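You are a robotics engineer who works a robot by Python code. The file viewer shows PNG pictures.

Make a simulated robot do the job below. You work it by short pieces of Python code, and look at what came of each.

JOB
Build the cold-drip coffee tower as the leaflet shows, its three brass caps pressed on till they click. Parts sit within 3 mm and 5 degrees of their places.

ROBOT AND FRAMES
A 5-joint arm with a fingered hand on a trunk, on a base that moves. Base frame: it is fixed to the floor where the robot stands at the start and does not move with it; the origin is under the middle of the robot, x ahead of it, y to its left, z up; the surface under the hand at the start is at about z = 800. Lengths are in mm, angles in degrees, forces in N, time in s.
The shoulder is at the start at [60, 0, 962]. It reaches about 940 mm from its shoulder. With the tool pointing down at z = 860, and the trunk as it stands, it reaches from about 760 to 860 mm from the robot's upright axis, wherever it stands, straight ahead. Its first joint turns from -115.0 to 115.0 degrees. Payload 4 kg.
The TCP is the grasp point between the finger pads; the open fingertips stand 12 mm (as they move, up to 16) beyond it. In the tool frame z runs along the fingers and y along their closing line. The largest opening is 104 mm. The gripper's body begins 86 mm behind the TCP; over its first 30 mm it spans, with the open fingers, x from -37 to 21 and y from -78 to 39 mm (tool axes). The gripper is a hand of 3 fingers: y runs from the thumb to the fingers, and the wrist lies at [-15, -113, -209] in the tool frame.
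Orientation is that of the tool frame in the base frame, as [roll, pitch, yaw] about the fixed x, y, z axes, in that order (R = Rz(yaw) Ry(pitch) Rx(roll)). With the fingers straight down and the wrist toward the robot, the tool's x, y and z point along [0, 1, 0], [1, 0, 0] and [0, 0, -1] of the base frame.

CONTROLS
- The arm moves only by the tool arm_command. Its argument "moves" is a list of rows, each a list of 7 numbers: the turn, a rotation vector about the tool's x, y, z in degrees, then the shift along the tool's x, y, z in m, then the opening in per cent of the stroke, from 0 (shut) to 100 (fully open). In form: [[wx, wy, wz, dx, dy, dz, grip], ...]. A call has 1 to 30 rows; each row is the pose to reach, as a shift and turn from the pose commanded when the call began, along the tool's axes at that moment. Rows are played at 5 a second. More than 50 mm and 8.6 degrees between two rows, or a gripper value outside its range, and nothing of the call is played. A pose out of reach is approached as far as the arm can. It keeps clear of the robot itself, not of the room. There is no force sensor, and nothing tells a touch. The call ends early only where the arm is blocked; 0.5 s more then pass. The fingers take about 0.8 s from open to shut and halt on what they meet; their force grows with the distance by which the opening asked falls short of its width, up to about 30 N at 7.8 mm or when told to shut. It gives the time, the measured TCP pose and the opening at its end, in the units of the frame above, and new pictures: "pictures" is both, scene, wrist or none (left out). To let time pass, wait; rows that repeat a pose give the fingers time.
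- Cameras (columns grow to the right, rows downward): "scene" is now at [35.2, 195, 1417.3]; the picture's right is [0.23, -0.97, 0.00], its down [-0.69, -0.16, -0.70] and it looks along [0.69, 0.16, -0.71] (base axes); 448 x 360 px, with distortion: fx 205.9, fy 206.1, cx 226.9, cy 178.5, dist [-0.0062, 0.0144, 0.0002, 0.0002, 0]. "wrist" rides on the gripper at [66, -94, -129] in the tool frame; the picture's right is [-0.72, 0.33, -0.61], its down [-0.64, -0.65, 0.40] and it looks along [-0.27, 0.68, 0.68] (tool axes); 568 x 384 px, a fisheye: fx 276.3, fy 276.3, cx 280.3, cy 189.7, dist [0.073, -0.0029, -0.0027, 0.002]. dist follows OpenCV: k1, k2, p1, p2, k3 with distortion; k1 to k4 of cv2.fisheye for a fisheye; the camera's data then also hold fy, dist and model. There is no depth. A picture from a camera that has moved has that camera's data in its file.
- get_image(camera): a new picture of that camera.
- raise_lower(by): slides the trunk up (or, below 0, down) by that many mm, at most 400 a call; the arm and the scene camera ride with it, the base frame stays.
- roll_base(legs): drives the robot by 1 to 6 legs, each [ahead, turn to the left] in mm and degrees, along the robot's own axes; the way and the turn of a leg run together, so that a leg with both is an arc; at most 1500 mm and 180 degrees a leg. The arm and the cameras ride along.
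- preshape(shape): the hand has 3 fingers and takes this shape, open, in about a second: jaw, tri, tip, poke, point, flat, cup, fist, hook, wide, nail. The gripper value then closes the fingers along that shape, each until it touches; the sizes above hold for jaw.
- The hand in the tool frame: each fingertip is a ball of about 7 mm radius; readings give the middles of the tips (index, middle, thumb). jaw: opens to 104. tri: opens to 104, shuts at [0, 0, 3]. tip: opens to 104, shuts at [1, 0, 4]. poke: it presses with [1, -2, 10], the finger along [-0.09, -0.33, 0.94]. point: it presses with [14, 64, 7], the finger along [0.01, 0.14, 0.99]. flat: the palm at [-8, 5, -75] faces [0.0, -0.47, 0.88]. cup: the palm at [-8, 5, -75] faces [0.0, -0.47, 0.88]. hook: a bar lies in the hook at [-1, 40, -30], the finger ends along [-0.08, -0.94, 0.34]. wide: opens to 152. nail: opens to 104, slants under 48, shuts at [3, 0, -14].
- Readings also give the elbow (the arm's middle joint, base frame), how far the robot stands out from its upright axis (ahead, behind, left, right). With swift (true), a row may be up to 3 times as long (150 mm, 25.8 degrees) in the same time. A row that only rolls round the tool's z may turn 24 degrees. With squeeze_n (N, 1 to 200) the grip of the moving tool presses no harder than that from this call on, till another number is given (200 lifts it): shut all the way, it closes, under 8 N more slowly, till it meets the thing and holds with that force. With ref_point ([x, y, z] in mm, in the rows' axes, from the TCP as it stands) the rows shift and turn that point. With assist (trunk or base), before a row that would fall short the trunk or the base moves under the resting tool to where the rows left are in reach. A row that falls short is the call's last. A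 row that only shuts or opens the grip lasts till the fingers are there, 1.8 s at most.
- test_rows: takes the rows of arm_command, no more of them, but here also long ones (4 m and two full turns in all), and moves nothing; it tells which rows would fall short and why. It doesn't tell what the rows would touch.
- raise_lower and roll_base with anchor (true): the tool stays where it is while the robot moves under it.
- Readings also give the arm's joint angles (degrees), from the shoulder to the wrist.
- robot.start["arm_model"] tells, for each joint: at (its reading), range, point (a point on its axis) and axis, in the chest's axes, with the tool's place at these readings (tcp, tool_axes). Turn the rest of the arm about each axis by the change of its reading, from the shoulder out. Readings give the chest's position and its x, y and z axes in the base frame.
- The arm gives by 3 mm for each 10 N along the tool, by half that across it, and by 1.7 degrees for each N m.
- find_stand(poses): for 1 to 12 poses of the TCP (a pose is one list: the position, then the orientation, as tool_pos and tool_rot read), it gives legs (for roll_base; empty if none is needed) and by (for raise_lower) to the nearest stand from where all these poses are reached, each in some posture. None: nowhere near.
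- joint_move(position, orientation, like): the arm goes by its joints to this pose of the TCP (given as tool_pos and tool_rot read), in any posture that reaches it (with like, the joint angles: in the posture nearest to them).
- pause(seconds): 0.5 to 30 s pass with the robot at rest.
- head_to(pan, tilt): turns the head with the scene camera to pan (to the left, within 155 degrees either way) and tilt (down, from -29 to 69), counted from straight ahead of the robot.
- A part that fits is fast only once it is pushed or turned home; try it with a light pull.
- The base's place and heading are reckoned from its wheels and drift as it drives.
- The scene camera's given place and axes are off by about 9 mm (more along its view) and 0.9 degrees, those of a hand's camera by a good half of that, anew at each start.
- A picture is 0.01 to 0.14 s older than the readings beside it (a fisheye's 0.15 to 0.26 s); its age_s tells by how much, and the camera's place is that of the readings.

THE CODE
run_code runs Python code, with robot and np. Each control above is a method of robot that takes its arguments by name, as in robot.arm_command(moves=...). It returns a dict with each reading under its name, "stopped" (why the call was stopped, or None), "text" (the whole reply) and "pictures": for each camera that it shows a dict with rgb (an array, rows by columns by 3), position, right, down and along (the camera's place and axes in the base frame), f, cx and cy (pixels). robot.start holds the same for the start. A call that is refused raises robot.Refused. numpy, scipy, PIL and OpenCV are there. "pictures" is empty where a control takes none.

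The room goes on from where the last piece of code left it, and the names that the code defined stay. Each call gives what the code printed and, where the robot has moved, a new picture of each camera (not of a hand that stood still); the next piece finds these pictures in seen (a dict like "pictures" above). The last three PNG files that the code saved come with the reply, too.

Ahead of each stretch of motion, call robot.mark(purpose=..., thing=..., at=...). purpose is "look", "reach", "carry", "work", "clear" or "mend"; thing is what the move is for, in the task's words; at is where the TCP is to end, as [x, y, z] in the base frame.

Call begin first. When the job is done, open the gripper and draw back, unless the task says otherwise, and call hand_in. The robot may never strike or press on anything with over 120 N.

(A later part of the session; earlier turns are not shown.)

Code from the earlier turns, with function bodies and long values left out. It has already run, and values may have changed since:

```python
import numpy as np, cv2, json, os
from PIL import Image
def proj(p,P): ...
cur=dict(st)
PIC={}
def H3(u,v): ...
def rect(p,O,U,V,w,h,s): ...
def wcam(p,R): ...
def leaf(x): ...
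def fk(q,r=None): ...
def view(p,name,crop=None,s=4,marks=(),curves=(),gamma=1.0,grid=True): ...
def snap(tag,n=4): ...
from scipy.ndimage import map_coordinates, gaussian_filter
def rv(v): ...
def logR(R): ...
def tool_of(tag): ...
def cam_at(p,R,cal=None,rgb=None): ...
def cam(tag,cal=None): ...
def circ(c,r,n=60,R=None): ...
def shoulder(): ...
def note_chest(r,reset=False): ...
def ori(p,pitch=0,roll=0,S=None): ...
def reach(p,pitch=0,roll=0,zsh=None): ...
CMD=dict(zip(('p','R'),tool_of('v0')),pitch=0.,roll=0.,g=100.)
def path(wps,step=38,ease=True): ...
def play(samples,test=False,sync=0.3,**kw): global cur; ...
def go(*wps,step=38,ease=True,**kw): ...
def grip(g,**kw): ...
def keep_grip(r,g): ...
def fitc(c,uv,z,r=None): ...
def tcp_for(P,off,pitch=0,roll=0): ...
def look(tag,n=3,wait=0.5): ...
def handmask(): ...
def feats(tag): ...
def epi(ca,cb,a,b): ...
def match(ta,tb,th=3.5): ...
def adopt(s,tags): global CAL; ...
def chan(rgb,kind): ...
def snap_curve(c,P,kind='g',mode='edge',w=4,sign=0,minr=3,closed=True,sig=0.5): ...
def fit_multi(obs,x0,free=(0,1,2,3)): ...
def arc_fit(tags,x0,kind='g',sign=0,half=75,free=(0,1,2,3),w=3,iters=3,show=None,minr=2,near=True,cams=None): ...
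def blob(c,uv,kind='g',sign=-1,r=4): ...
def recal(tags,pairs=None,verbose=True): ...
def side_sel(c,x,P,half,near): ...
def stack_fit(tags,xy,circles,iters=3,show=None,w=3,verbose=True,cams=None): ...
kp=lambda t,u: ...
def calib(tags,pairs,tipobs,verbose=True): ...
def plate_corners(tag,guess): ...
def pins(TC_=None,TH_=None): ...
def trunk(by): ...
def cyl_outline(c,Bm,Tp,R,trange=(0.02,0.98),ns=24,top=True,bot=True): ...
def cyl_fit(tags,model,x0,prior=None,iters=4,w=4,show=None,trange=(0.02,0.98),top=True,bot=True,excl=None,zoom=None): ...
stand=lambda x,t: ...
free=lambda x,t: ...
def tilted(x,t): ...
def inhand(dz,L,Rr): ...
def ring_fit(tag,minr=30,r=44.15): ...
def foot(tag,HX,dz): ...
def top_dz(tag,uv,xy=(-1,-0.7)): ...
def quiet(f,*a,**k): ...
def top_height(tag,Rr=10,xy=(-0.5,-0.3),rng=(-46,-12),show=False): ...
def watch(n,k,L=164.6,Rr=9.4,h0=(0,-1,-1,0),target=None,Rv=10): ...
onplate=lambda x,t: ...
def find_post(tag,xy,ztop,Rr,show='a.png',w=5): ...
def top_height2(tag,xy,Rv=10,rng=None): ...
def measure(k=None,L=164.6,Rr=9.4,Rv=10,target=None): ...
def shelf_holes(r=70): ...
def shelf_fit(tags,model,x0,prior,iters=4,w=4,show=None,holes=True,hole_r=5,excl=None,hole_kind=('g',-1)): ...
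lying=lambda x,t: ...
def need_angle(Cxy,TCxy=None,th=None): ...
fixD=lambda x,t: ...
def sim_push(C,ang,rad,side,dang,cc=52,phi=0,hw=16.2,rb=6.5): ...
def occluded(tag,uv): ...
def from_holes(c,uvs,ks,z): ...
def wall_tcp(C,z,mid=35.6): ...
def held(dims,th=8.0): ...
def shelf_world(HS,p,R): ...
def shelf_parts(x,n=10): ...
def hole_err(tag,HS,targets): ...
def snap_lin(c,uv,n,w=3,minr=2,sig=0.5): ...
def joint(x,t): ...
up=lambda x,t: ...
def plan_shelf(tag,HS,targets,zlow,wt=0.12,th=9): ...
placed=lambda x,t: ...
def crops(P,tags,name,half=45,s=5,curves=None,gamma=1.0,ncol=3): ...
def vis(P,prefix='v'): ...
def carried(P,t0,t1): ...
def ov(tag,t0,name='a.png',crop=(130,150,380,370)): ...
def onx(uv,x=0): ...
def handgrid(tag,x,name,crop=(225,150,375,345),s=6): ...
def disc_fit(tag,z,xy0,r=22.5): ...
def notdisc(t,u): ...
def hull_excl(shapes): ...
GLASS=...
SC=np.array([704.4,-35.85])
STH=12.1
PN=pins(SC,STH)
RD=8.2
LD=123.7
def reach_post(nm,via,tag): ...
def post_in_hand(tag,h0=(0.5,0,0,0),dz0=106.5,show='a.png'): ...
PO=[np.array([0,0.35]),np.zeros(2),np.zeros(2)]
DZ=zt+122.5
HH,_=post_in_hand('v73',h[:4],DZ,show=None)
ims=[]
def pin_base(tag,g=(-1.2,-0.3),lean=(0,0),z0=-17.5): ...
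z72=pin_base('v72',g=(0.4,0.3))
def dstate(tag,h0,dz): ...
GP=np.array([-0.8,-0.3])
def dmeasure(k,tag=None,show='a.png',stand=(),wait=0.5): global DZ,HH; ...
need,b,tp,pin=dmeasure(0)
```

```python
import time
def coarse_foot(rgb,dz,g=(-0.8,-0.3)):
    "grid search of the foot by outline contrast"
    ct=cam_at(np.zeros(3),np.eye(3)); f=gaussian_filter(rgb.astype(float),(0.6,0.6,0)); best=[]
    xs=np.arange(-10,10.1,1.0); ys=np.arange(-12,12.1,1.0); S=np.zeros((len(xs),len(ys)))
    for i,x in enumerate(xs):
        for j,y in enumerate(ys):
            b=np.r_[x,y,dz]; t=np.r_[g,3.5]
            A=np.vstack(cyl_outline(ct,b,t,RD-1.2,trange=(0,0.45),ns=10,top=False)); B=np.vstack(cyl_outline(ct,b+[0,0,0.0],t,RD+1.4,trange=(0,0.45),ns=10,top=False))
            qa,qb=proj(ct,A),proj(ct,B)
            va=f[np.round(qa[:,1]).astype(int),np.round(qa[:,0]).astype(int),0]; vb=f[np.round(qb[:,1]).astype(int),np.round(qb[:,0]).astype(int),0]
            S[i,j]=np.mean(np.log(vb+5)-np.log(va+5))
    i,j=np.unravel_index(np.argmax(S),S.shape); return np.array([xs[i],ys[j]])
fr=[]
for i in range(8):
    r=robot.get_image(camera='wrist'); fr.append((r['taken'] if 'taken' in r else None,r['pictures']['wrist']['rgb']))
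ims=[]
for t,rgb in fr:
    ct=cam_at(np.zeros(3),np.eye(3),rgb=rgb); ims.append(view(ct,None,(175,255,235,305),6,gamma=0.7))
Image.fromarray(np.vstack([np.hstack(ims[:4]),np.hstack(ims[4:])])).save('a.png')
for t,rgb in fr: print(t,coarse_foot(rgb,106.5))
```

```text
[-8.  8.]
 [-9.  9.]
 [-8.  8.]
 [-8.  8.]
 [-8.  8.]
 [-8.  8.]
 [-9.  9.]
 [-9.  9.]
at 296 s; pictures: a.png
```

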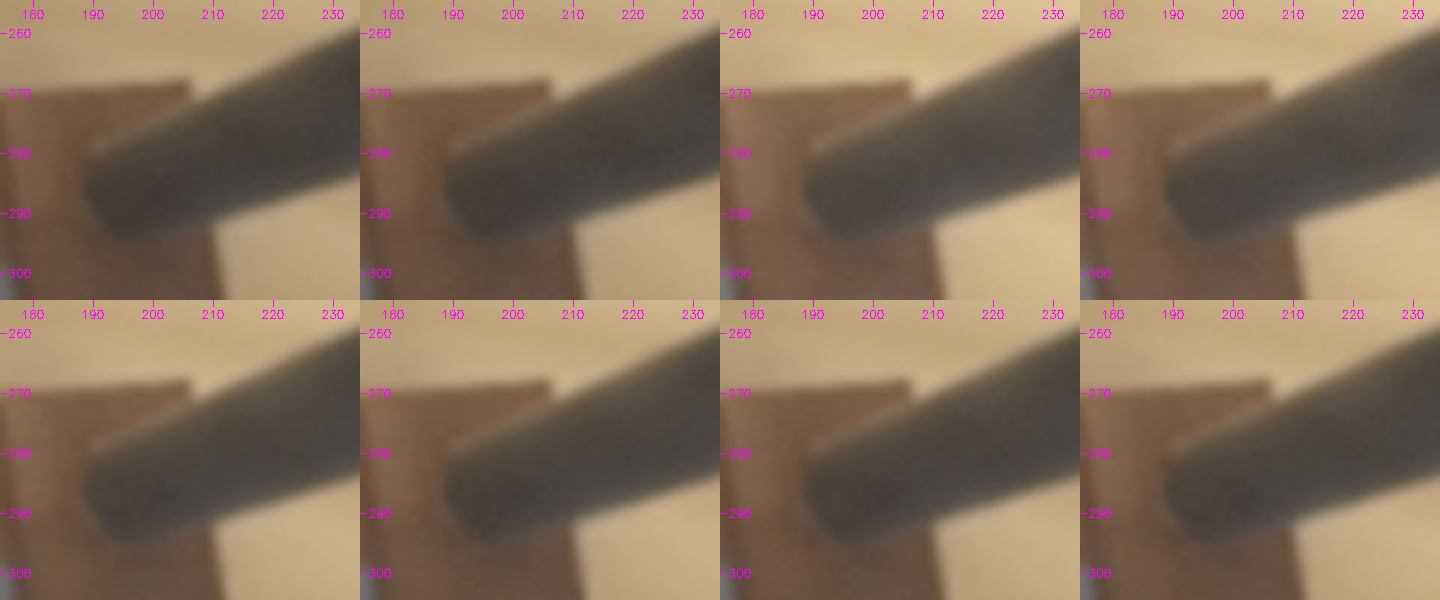

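```python
def coarse_foot(rgb,dz,g=(-0.8,-0.3)):
    ct=cam_at(np.zeros(3),np.eye(3)); f=np.log(gaussian_filter(rgb[...,0].astype(float),0.6)+5)
    xs=np.arange(-9,9.1,1.0); ys=np.arange(-12,12.1,1.0); S=np.zeros((len(xs),len(ys)))
    for i,x in enumerate(xs):
        for j,y in enumerate(ys):
            b=np.r_[x,y,dz]; t=np.r_[g,3.5]; v=[]
            for rr in (RD-1.2,RD+1.2):
                parts=cyl_outline(ct,b,t,rr,trange=(0,0.4),ns=10,top=False); v.append([map_coordinates(f,proj(ct,P)[:,::-1].T,order=1) for P in parts])
            S[i,j]=sum(np.mean(np.clip(b_-a_,-0.25,0.25)) for a_,b_ in zip(*v))
    i,j=np.unravel_index(np.argmax(S),S.shape); return np.array([xs[i],ys[j]])
_dstate=dstate
def dstate(tag,h0,dz):
    h0=coarse_foot(PIC[tag]['wrist']['rgb'],dz)
    def m(x,t):
        p,R=tool_of(t); b=np.r_[x[:2],x[4]]; g=np.r_[x[2:4],3.5]; a=(g-b)/np.linalg.norm(g-b); return p+R@b,p+R@(b+a*LD),RD
    for i in range(2):
        h=quiet(cyl_fit,[tag],m,np.r_[h0[:2],GP,dz],prior=np.array([3,3,0.5,0.5,0.01]),top=False,trange=(0.02,0.78),w=2.5,iters=3); h0=h
        lean=(h[:2]-h[2:4])/(dz-3.5)
        if i==0: dz=106.5+pin_base(tag,h[2:4],lean,dz-LD)-z72
    return h,m
DZ=106.5
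dmeasure(0,'w124',show=None)
dmeasure(0,show=None); need,b,tp,pin=dmeasure(0)
```

```text
w124 in hand [  1.11  -3.64  -0.74  -0.17 106.2 ] foot [ 768.23  -19.21 1012.31] top [ 770.5  -22.9 1135.9] shelf [704.14 -35.38 997.6   12.09] need [ 4.36 -1.17] gap 9.7
w125 in hand [ -1.1    0.79  -0.18   0.03 103.9 ] foot [ 771.03  -23.14 1014.48] top [ 770.4  -21.6 1138.2] shelf [704.21 -35.25 997.6   12.14] need [1.61 2.96] gap 9.7
w126 in hand [ -0.18  -2.05  -0.76  -0.17 107.4 ] foot [ 769.08  -21.08 1011.06] top [ 770.3  -22.5 1134.7] shelf [704.39 -35.41 997.6   12.11] need [3.76 0.71] gap 7.4
at 297 s; pictures: scene, wrist, a.png
```

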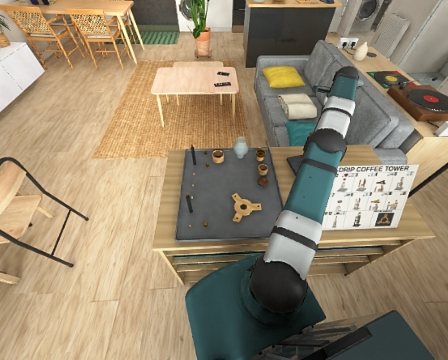

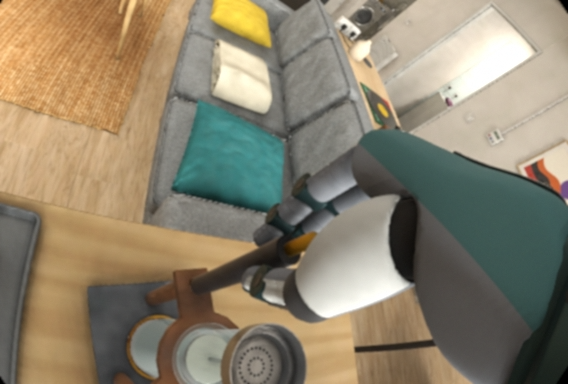

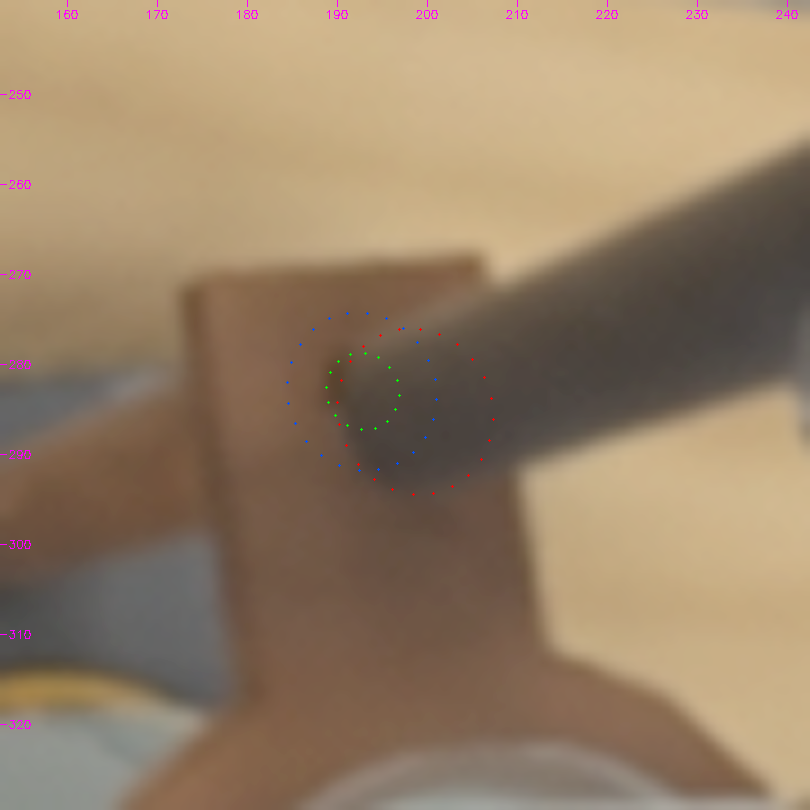

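```python
p0=CMD['p'].copy()
go(p0+[2.7,0.3,-1],step=3,ease=False,sync=0)
go(p0+[2.7,0.3,-8.5],step=1.5,ease=False,sync=0)
need,b,tp,pin=dmeasure(0)
```

```text
at [ 773.2  -22.7 1117.8] err [ 0.43 -0.54 -0.01] rot err [-0.05 -0.09  0.04] gap 8.9 stop None t 298.0 chest z 1191.9
at [ 773.1  -21.6 1111.8] err [0.33 0.56 1.49] rot err [-0.05 -0.09  0.04] gap 9.0 stop None t 299.2 chest z 1192.7
w127 in hand [-3.69 -4.01 -0.65 -0.18 99.9 ] foot [ 767.63  -23.38 1011.76] top [ 773.6  -22.  1135.3] shelf [704.23 -35.88 997.6   12.11] need [5.04 2.55] gap 9.0
at 300 s; pictures: scene, wrist, a.png
```

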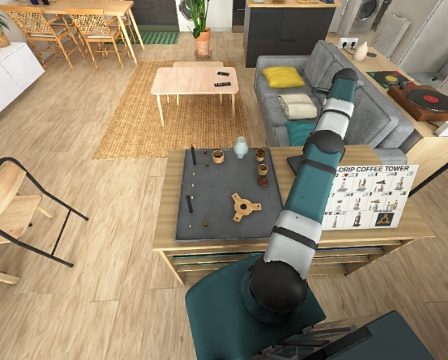

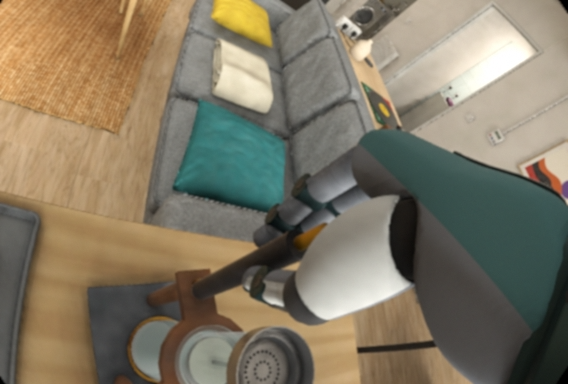

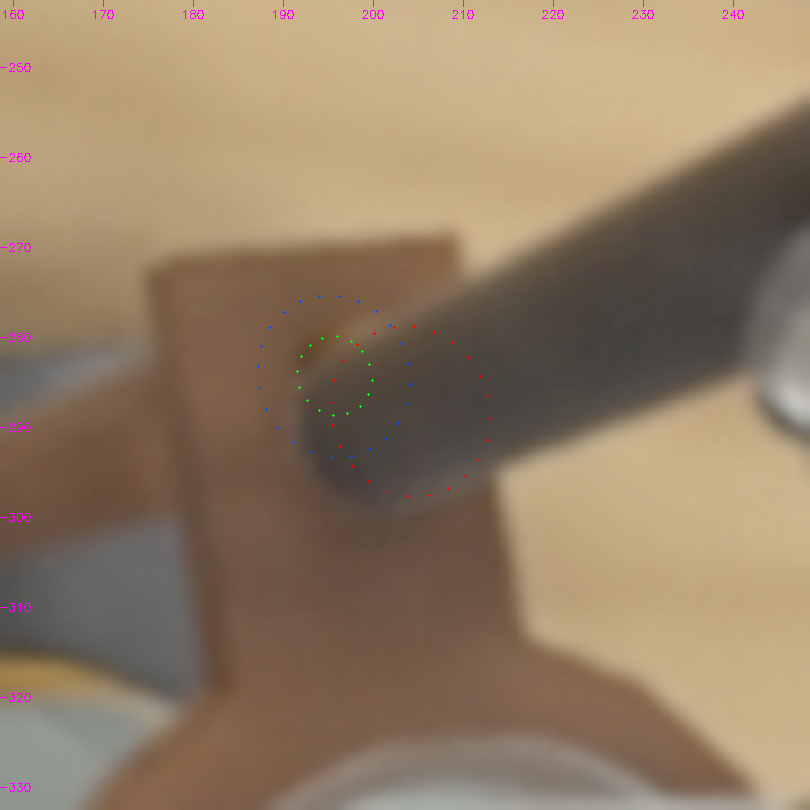

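```python
def dstate(tag,h0,dz,force=None):
    def m(x,t):
        p,R=tool_of(t); b=np.r_[x[:2],x[4]]; g=np.r_[x[2:4],3.5]; a=(g-b)/np.linalg.norm(g-b); return p+R@b,p+R@(b+a*LD),RD
    h0=coarse_foot(PIC[tag]['wrist']['rgb'],dz); lean=(h0[:2]-GP)/(dz-3.5)
    dz=106.5+pin_base(tag,GP,lean,dz-LD)-z72 if force is None else force
    h0=coarse_foot(PIC[tag]['wrist']['rgb'],dz)
    h=quiet(cyl_fit,[tag],m,np.r_[h0[:2],GP,dz],prior=np.array([3,3,0.5,0.5,0.01]),top=False,trange=(0.02,0.78),w=2.5,iters=3)
    return h,m
DZ=101
need,b,tp,pin=dmeasure(0,'w127',show='b.png')
robot.mark(purpose='work',thing='dark post',at=(CMD['p']+[0,0,-10]).tolist())
go(CMD['p']+[0.5,0,2.2],step=0.8,ease=False,sync=0)
need,b,tp,pin=dmeasure(0)
```

```text
w127 in hand [-6.12 -0.33 -0.45 -0.21 95.5 ] foot [ 769.75  -27.24 1016.17] top [ 773.2  -20.4 1139.6] shelf [704.23 -35.87 997.6   12.11] need [2.91 6.39] gap 9.0
at [ 773.7  -22.1 1112.4] err [ 0.43  0.06 -0.11] rot err [-0.09 -0.18  0.03] gap 9.0 stop None t 300.5 chest z 1192.7
w128 in hand [-6.02 -0.25 -0.45 -0.2  95.6 ] foot [ 770.11  -27.66 1016.44] top [ 773.4  -21.  1139.9] shelf [704.13 -36.05 997.6   12.12] need [2.45 6.66] gap 9.0
at 301 s; pictures: scene, wrist, b.png, a.png
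```

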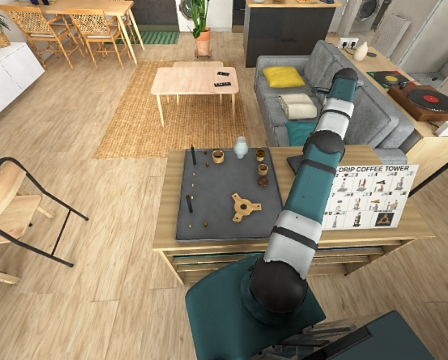

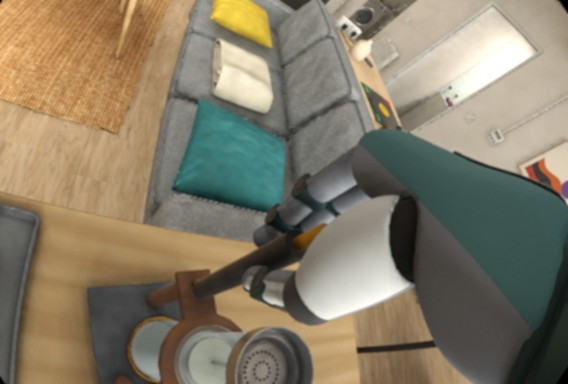

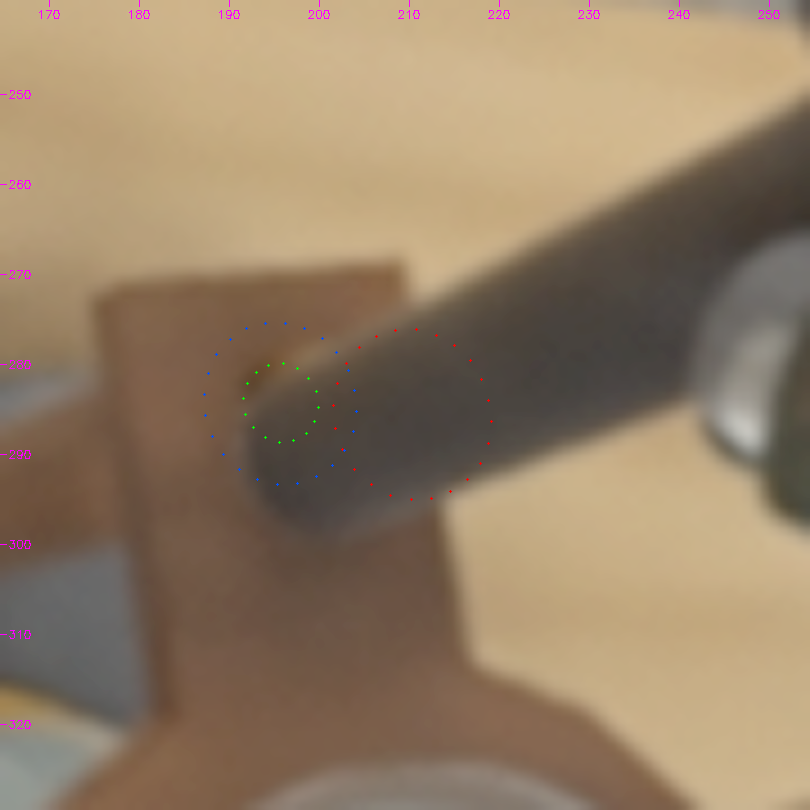

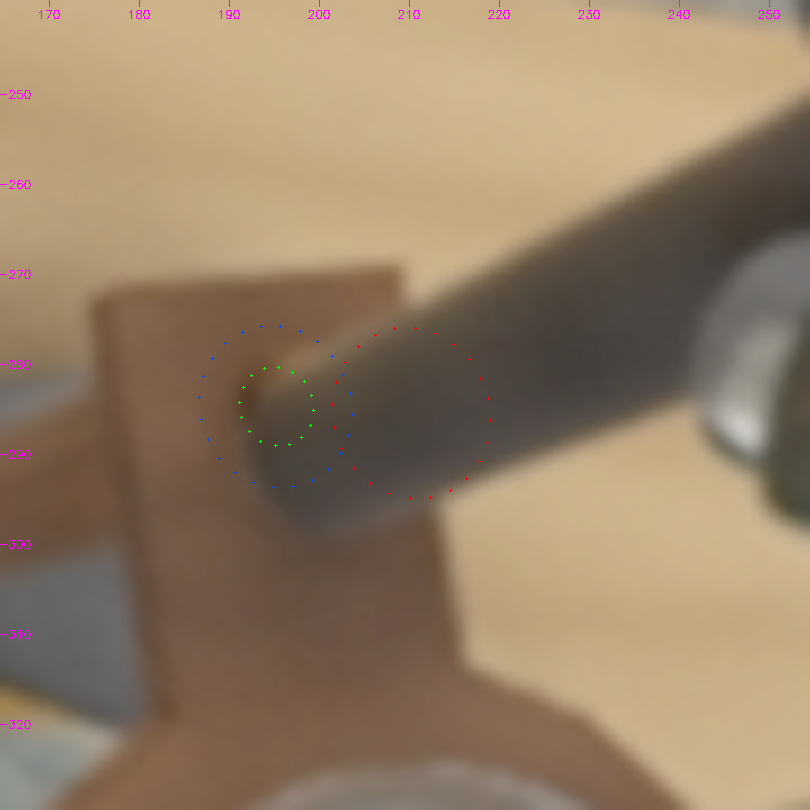

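```python
def coarse_foot(rgb,dz,g=(-0.8,-0.3)):
    ct=cam_at(np.zeros(3),np.eye(3)); F=rgb.astype(float); f=gaussian_filter(F[...,0]-F[...,2],0.5)
    def score(x,y):
        b=np.r_[x,y,dz]; t=np.r_[g,3.5]; v=[]
        for rr in (RD-1.0,RD+1.0):
            parts=cyl_outline(ct,b,t,rr,trange=(0,0.35),ns=10,top=False); v.append([map_coordinates(f,proj(ct,P)[:,::-1].T,order=1) for P in parts])
        return sum(wt*np.mean(np.clip(b_-a_,-25,25)) for wt,a_,b_ in zip((1,1,2),*v))
    best=max((score(x,y),x,y) for x in np.arange(-9,9.1,1.0) for y in np.arange(-12,12.1,1.0))
    best=max((score(x,y),x,y) for x in best[1]+np.arange(-1,1.01,0.25) for y in best[2]+np.arange(-1,1.01,0.25))
    return np.array(best[1:])
ims=[];ims2=[]
for t,dz in [('w123',106),('w126',106),('w127',102),('w128',102)]:
    ct=cam_at(np.zeros(3),np.eye(3),rgb=PIC[t]['wrist']['rgb']); h=coarse_foot(ct['rgb'],dz); print(t,h,tool_of(t)[0])
    lean=(h-GP)/(dz-3.5); tp=np.r_[GP+lean*(dz-LD-3.5),dz-LD]
    ims.append(view(ct,None,(255,215,325,285),6,gamma=0.6,curves=[proj(ct,circ(tp,RD,24)),proj(ct,circ(tp,4,16))]))
    ims2.append(view(ct,None,(170,250,240,320),6,gamma=0.6,curves=[proj(ct,circ([*h,dz],RD,24))]))
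Image.fromarray(np.vstack([np.hstack(ims),np.hstack(ims2)])).save('a.png')
```

```text
w123 [3. 1.] [ 774.58  -24.12 1119.13]
w126 [-9.75 10.  ] [ 770.63  -21.7  1118.47]
w127 [-2.25 -6.75] [ 772.73  -21.84 1111.67]
w128 [-9.75  5.  ] [ 772.97  -22.36 1112.04]
at 301 s; pictures: a.png
```

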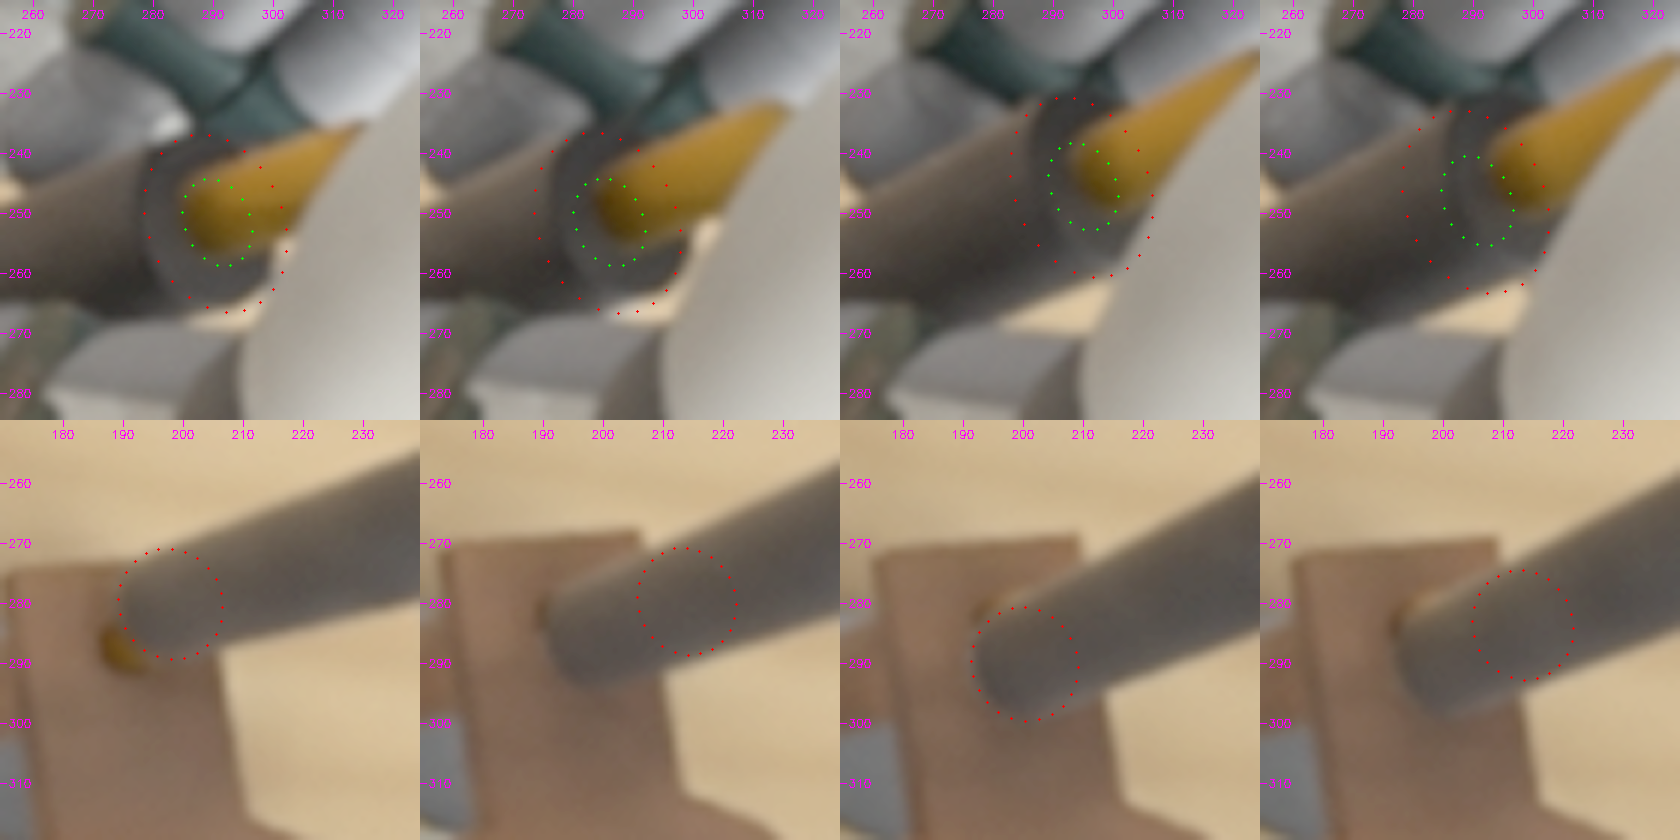

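```python
def coarse_foot(rgb,dz,g=(-0.8,-0.3),dbg=False):
    ct=cam_at(np.zeros(3),np.eye(3)); F=rgb.astype(float); f=gaussian_filter(F[...,0]-F[...,2]+0.5*F.mean(2),0.5)
    t=np.r_[g,3.5]; e1=ct['position'][:2]-np.array(g); e1/=np.linalg.norm(e1); e2=np.array([-e1[1],e1[0]])
    def outl(b,rr,tr): return [map_coordinates(f,proj(ct,P)[:,::-1].T,order=1) for P in cyl_outline(ct,b,t,rr,trange=tr,ns=10,top=False)]
    def side(s,a=0,tr=(0.12,0.45)):
        b=np.r_[np.array(g)+s*e2+a*e1,dz]; i,o=outl(b,RD-1,tr),outl(b,RD+1,tr); return sum(np.mean(np.clip(o[k]-i[k],-30,30)) for k in (0,1))+0.2*sum(np.mean(o[k]-i[k]) for k in (0,1))
    s=max(np.arange(-12,12,0.25),key=side)
    A=np.arange(-12,14,0.2); prof=np.array([outl(np.r_[np.array(g)+s*e2+a*e1,dz],RD,(0,0.3))[2][5:15].mean() for a in A])
    lo=np.min(prof[:60]); hi=np.median(prof[-15:]); k=np.where(prof<lo+0.5*(hi-lo))[0].max() if hi>lo+8 else len(A)//2
    if dbg: print(prof[::5].round())
    return np.array(g)+s*e2+A[k]*e1
def dstate(tag,h0,dz,force=None):
    def m(x,t):
        p,R=tool_of(t); b=np.r_[x[:2],x[4]]; g=np.r_[x[2:4],3.5]; a=(g-b)/np.linalg.norm(g-b); return p+R@b,p+R@(b+a*LD),RD
    h0=coarse_foot(PIC[tag]['wrist']['rgb'],dz); lean=(h0[:2]-GP)/(dz-3.5)
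    dz=106.5+pin_base(tag,GP,lean,dz-LD)-z72 if force is None else force
    h0=coarse_foot(PIC[tag]['wrist']['rgb'],dz)
    h=quiet(cyl_fit,[tag],m,np.r_[h0[:2],GP,dz],prior=np.array([0.5,0.5,0.5,0.5,0.01]),top=False,trange=(0.02,0.78),w=1.8,iters=2)
    return h,m
for t,dz in [('w123',106),('w124',106),('w125',106),('w126',106),('w127',101),('w128',101)]:
    DZ=dz; need,b,tp,pin=dmeasure(0,t)
```

```text
w123 in hand [  2.85   1.24  -0.66   0.06 106.9 ] foot [ 777.3   -22.4  1012.24] top [ 773.8  -25.2 1135.9] shelf [704.08 -35.52 997.6   12.07] need [-4.77  1.88] gap 9.0
w124 in hand [  1.07  -3.65  -0.75  -0.14 106.3 ] foot [ 768.2   -19.24 1012.21] top [ 770.5  -22.9 1135.8] shelf [704.14 -35.38 997.6   12.09] need [ 4.39 -1.13] gap 9.0
w125 in hand [  2.58  -3.47  -0.49   0.08 105.9 ] foot [ 768.97  -17.9  1012.47] top [ 770.7  -23.  1136.1] shelf [704.22 -35.28 997.6   12.12] need [ 3.68 -2.32] gap 9.0
w126 in hand [ -0.11  -2.21  -0.76  -0.13 107.1 ] foot [ 768.97  -20.95 1011.36] top [ 770.4  -22.6 1135. ] shelf [704.39 -35.41 997.6   12.11] need [3.86 0.58] gap 9.0
w127 in hand [-1.32 -7.12 -0.85 -0.16 99.3 ] foot [ 765.97  -19.85 1012.35] top [ 774.   -23.3 1135.7] shelf [704.22 -35.88 997.6   12.09] need [ 6.69 -1.02] gap 9.0
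w128 in hand [-1.49 -6.62 -0.84 -0.13 99.7 ] foot [ 766.58  -20.69 1012.33] top [ 774.1  -23.7 1135.8] shelf [704.15 -36.1  997.6   12.09] need [ 6.02 -0.4 ] gap 9.0
at 301 s; pictures: a.png
```

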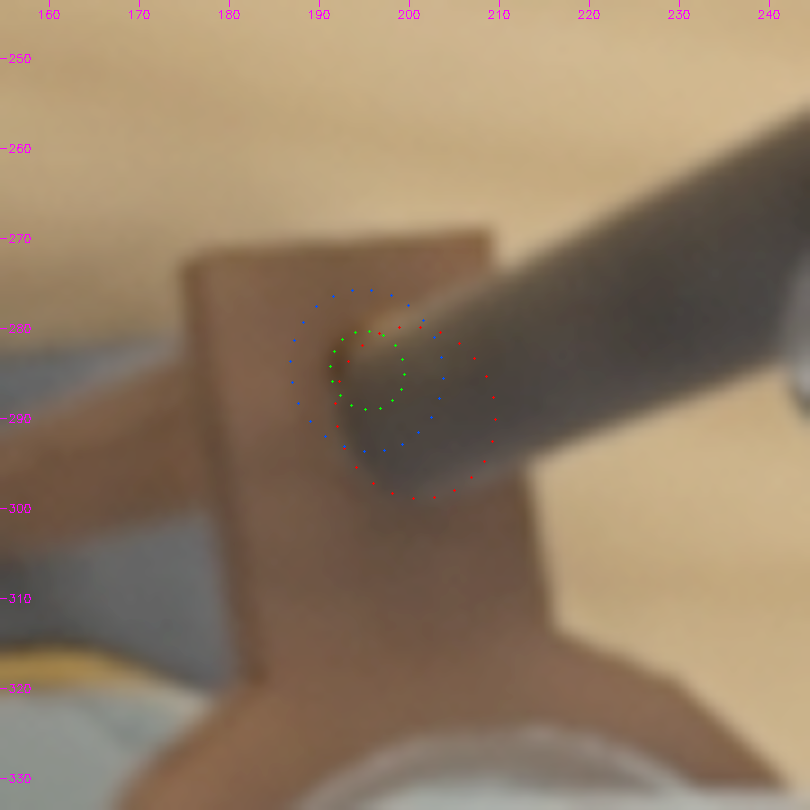

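```python
go(dict(p=CMD['p']+[0.3,0.6,1.8],pitch=2.2),step=5,ease=False,sync=0)
DZ=100; need,b,tp,pin=dmeasure(0)
```

```text
at [ 773.7  -20.6 1115.4] err [0.13 0.96 1.09] rot err [ 0.14  0.04 -0.12] gap 9.0 stop None t 301.9 chest z 1192.7
w129 in hand [ -0.18  -7.98  -0.99  -0.29 100.1 ] foot [ 769.33  -18.85 1014.67] top [ 773.5  -22.4 1138.3] shelf [704.12 -35.48 997.6   12.06] need [ 3.25 -1.66] gap 9.0
at 302 s; pictures: scene, wrist, a.png
```

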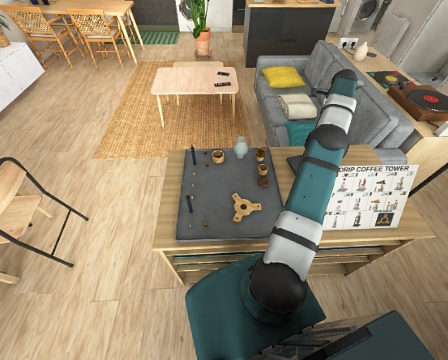

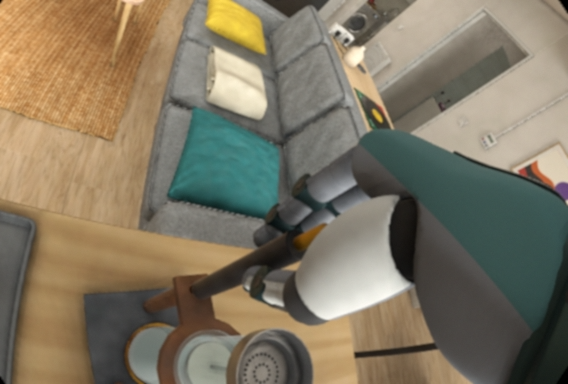

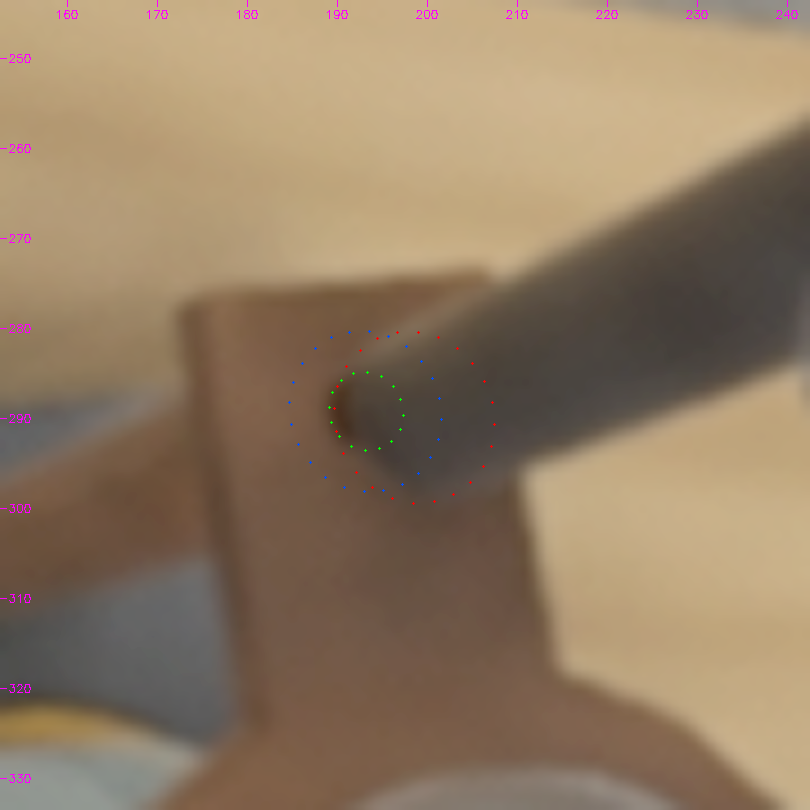

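```python
p0=CMD['p'].copy()
go(p0+[2.7,-0.6,-0.8],step=3,ease=False,sync=0)
need,b,tp,pin=dmeasure(0)
```

```text
at [ 775.7  -22.2 1112.5] err [-0.57 -0.04 -1.01] rot err [0.32 0.17 0.03] gap 9.0 stop None t 303.0 chest z 1192.7
w130 in hand [  0.64  -8.77  -1.03  -0.38 100.4 ] foot [ 770.54  -18.7  1012.6 ] top [ 774.9  -23.6 1136.1] shelf [703.42 -35.06 997.6   12.11] need [ 1.33 -1.32] gap 9.0
at 303 s; pictures: scene, wrist, a.png
```

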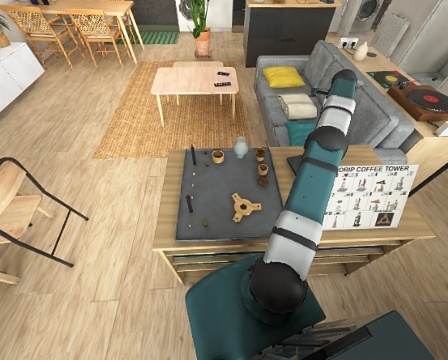

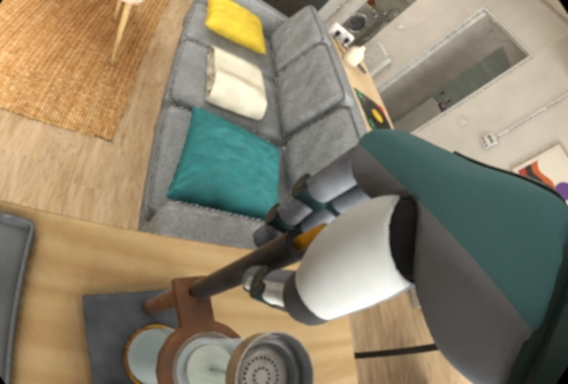

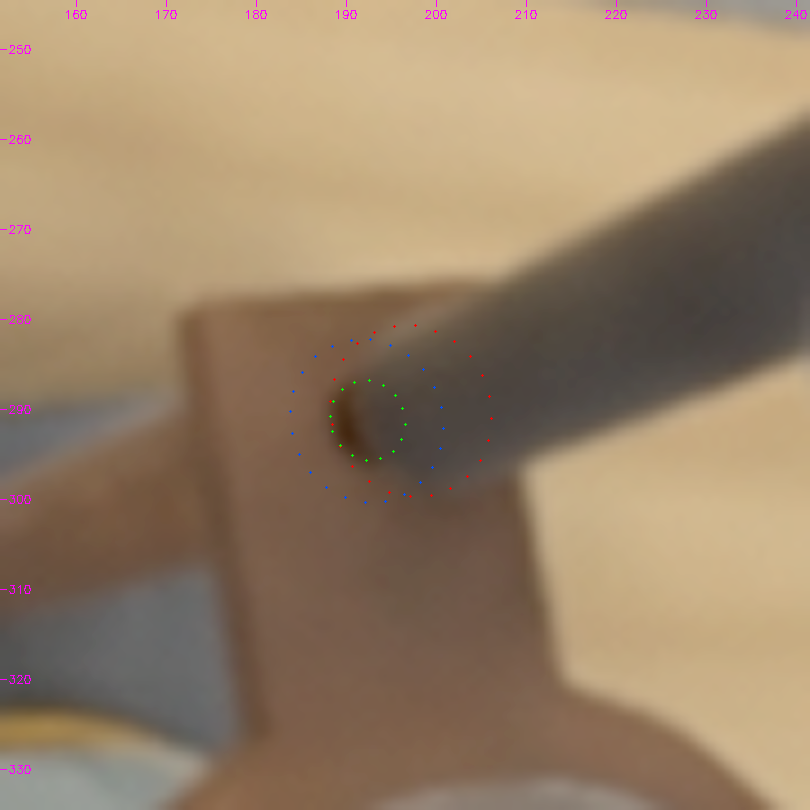

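```python
p0=CMD['p'].copy()
go(p0+[0.2,0.6,-5.5],step=1.4,ease=False,sync=0)
need,b,tp,pin=dmeasure(0)
```

```text
at [ 776.4  -22.1 1108.2] err [-0.07 -0.54  0.19] rot err [ 0.18  0.13 -0.12] gap 9.0 stop None t 304.5 chest z 1192.7
w131 in hand [-0.98 -6.81 -0.91 -0.2  99.9 ] foot [ 772.91  -21.46 1008.69] top [ 776.3  -23.4 1132.3] shelf [704.64 -36.05 997.6   12.07] need [0.18 0.4 ] gap 9.0
at 305 s; pictures: scene, wrist, a.png
```

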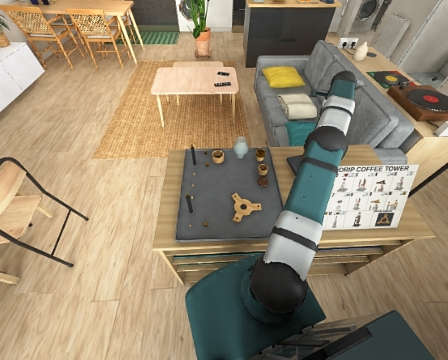

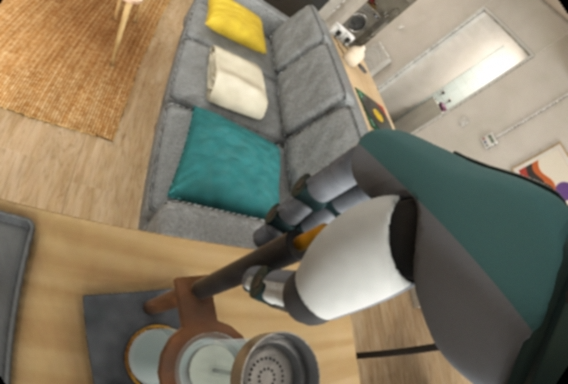

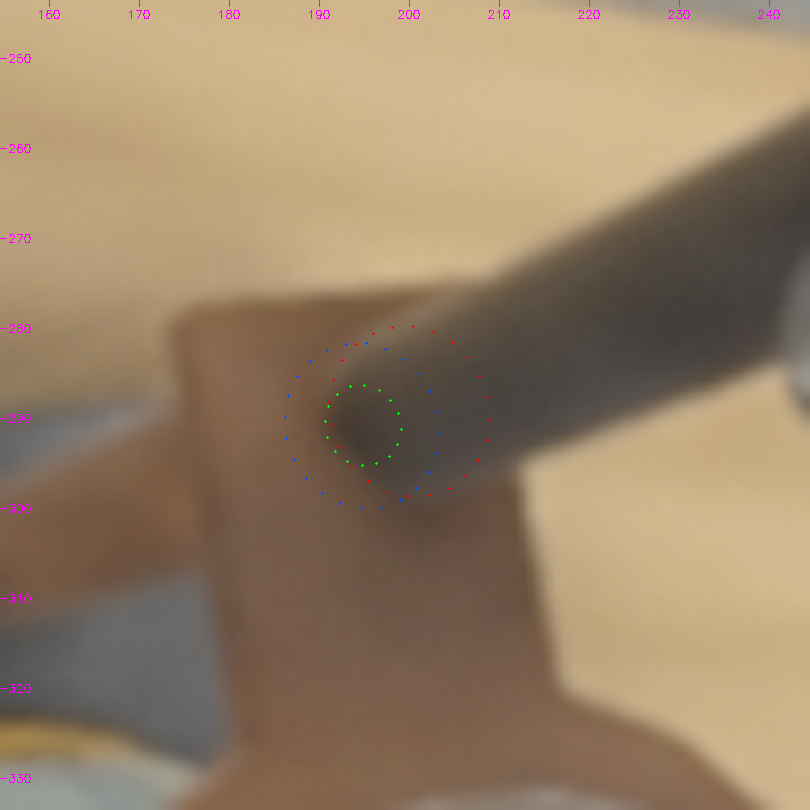

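```python
p0=CMD['p'].copy()
go(p0+[-2.2,1.4,-4],p0+[-2.8,1.7,-12.5],step=3,ease=False,sync=0)
need,b,tp,pin=dmeasure(0)
```

```text
at [ 772.9  -19.5 1096.4] err [-0.77  0.36  0.89] rot err [ 0.18  0.13 -0.13] gap 9.0 stop None t 306.5 chest z 1192.7
w132 in hand [-0.79 -4.04 -0.86 -0.26 96.6 ] foot [772.18 -20.53 999.99] top [ 772.5  -21.1 1123.7] shelf [704.34 -35.77 997.6   12.05] need [ 0.62 -0.28] gap 9.0
at 307 s; pictures: scene, wrist, a.png
```

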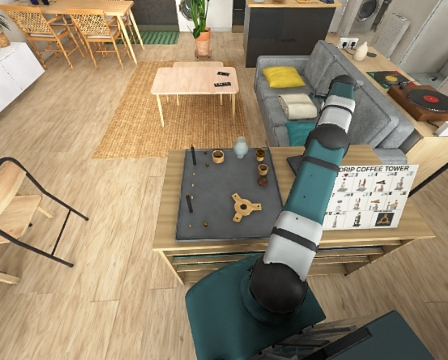

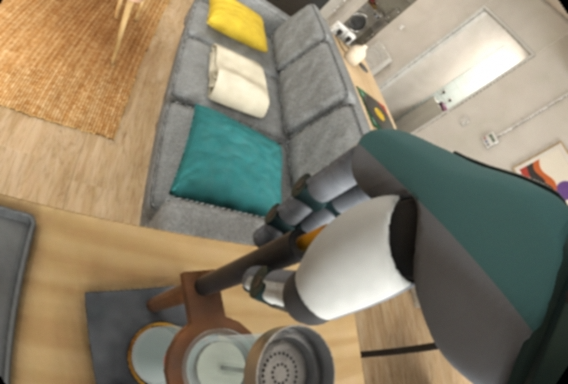

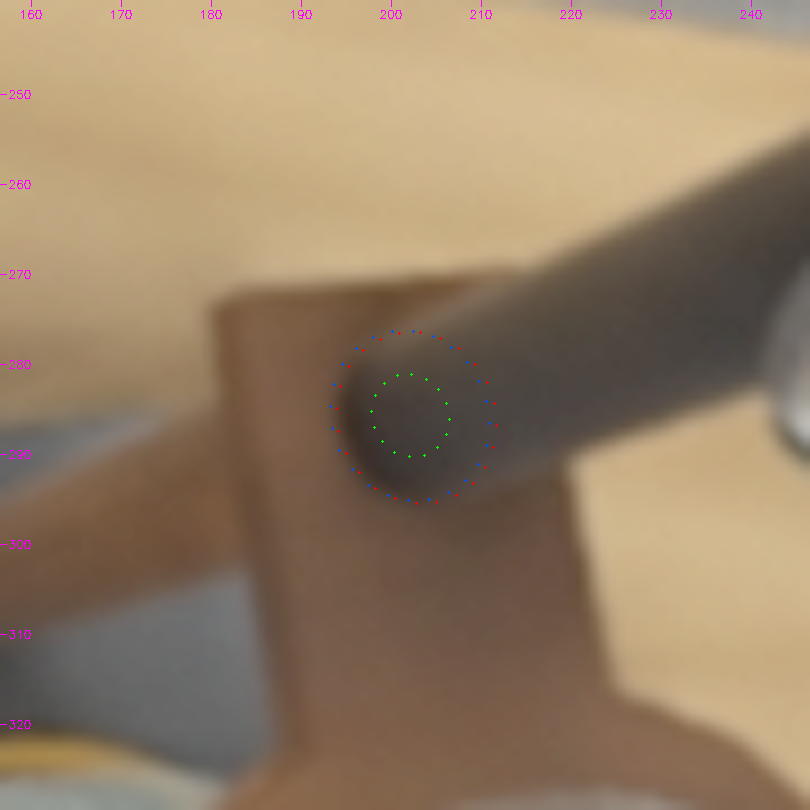

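```python
p0=CMD['p'].copy()
robot.mark(purpose='clear',thing='dark post',at=(p0+[0,0,70]).tolist())
grip(32,squeeze_n=200)
go(dict(p=p0+[0,0,72],g=36,pitch=4),sync=0.15)
c=look('v74')
x=cyl_fit(['v74'],lambda x,t:(np.r_[x[:2],998],np.r_[x[:2],x[2]],RD),[*PN[0],1122],prior=np.array([1,1,3]),w=3)
view(c,'b.png',(150,210,310,350),6,gamma=0.7,curves=[proj(c,circ([*PN[0],1121.7],RD,24)),proj(c,circ([*PN[0],998],RD,24)),proj(c,circ([*PN[0],1142],4,16))])
reach_post('B',[dict(p=[740,90,1175],g=40,pitch=2),dict(p=[500,470,1060],g=42,pitch=0)],'v75')
```

```text
gap 32.8 tips [[5.5, 23.6, 4.1], [-11.1, 23.4, 4.8], [-0.2, -25.5, 3.0]] pos [771.7, -20.1, 1094.7] [178.0, -0.1, 62.3] None
at [ 772.2  -19.1 1169.1] err [-1.47  0.76  1.59] rot err [ 0.04 -0.13 -0.03] gap 36.2 stop None t 309.3 chest z 1192.7
fit [ 772.03  -21.21 1122.75] rms 0.6 [21, 21, 20, 0, 6]
at [446.8 590.6 913. ] err [ 1.2   0.46 -1.3 ] rot err [-0.14  0.03  0.12] gap 41.3 stop None t 315.0 chest z 1192.7
fit [444.26 590.93 445.9  590.63] rms 0.23 [24, 23, 20]
foot, top in tool [  1.85  -1.45 105.05] [  0.59  -0.19 -18.65] prior [  0.62  -0.9  -18.65]
at 316 s; pictures: scene, wrist, b.png, a.png
```

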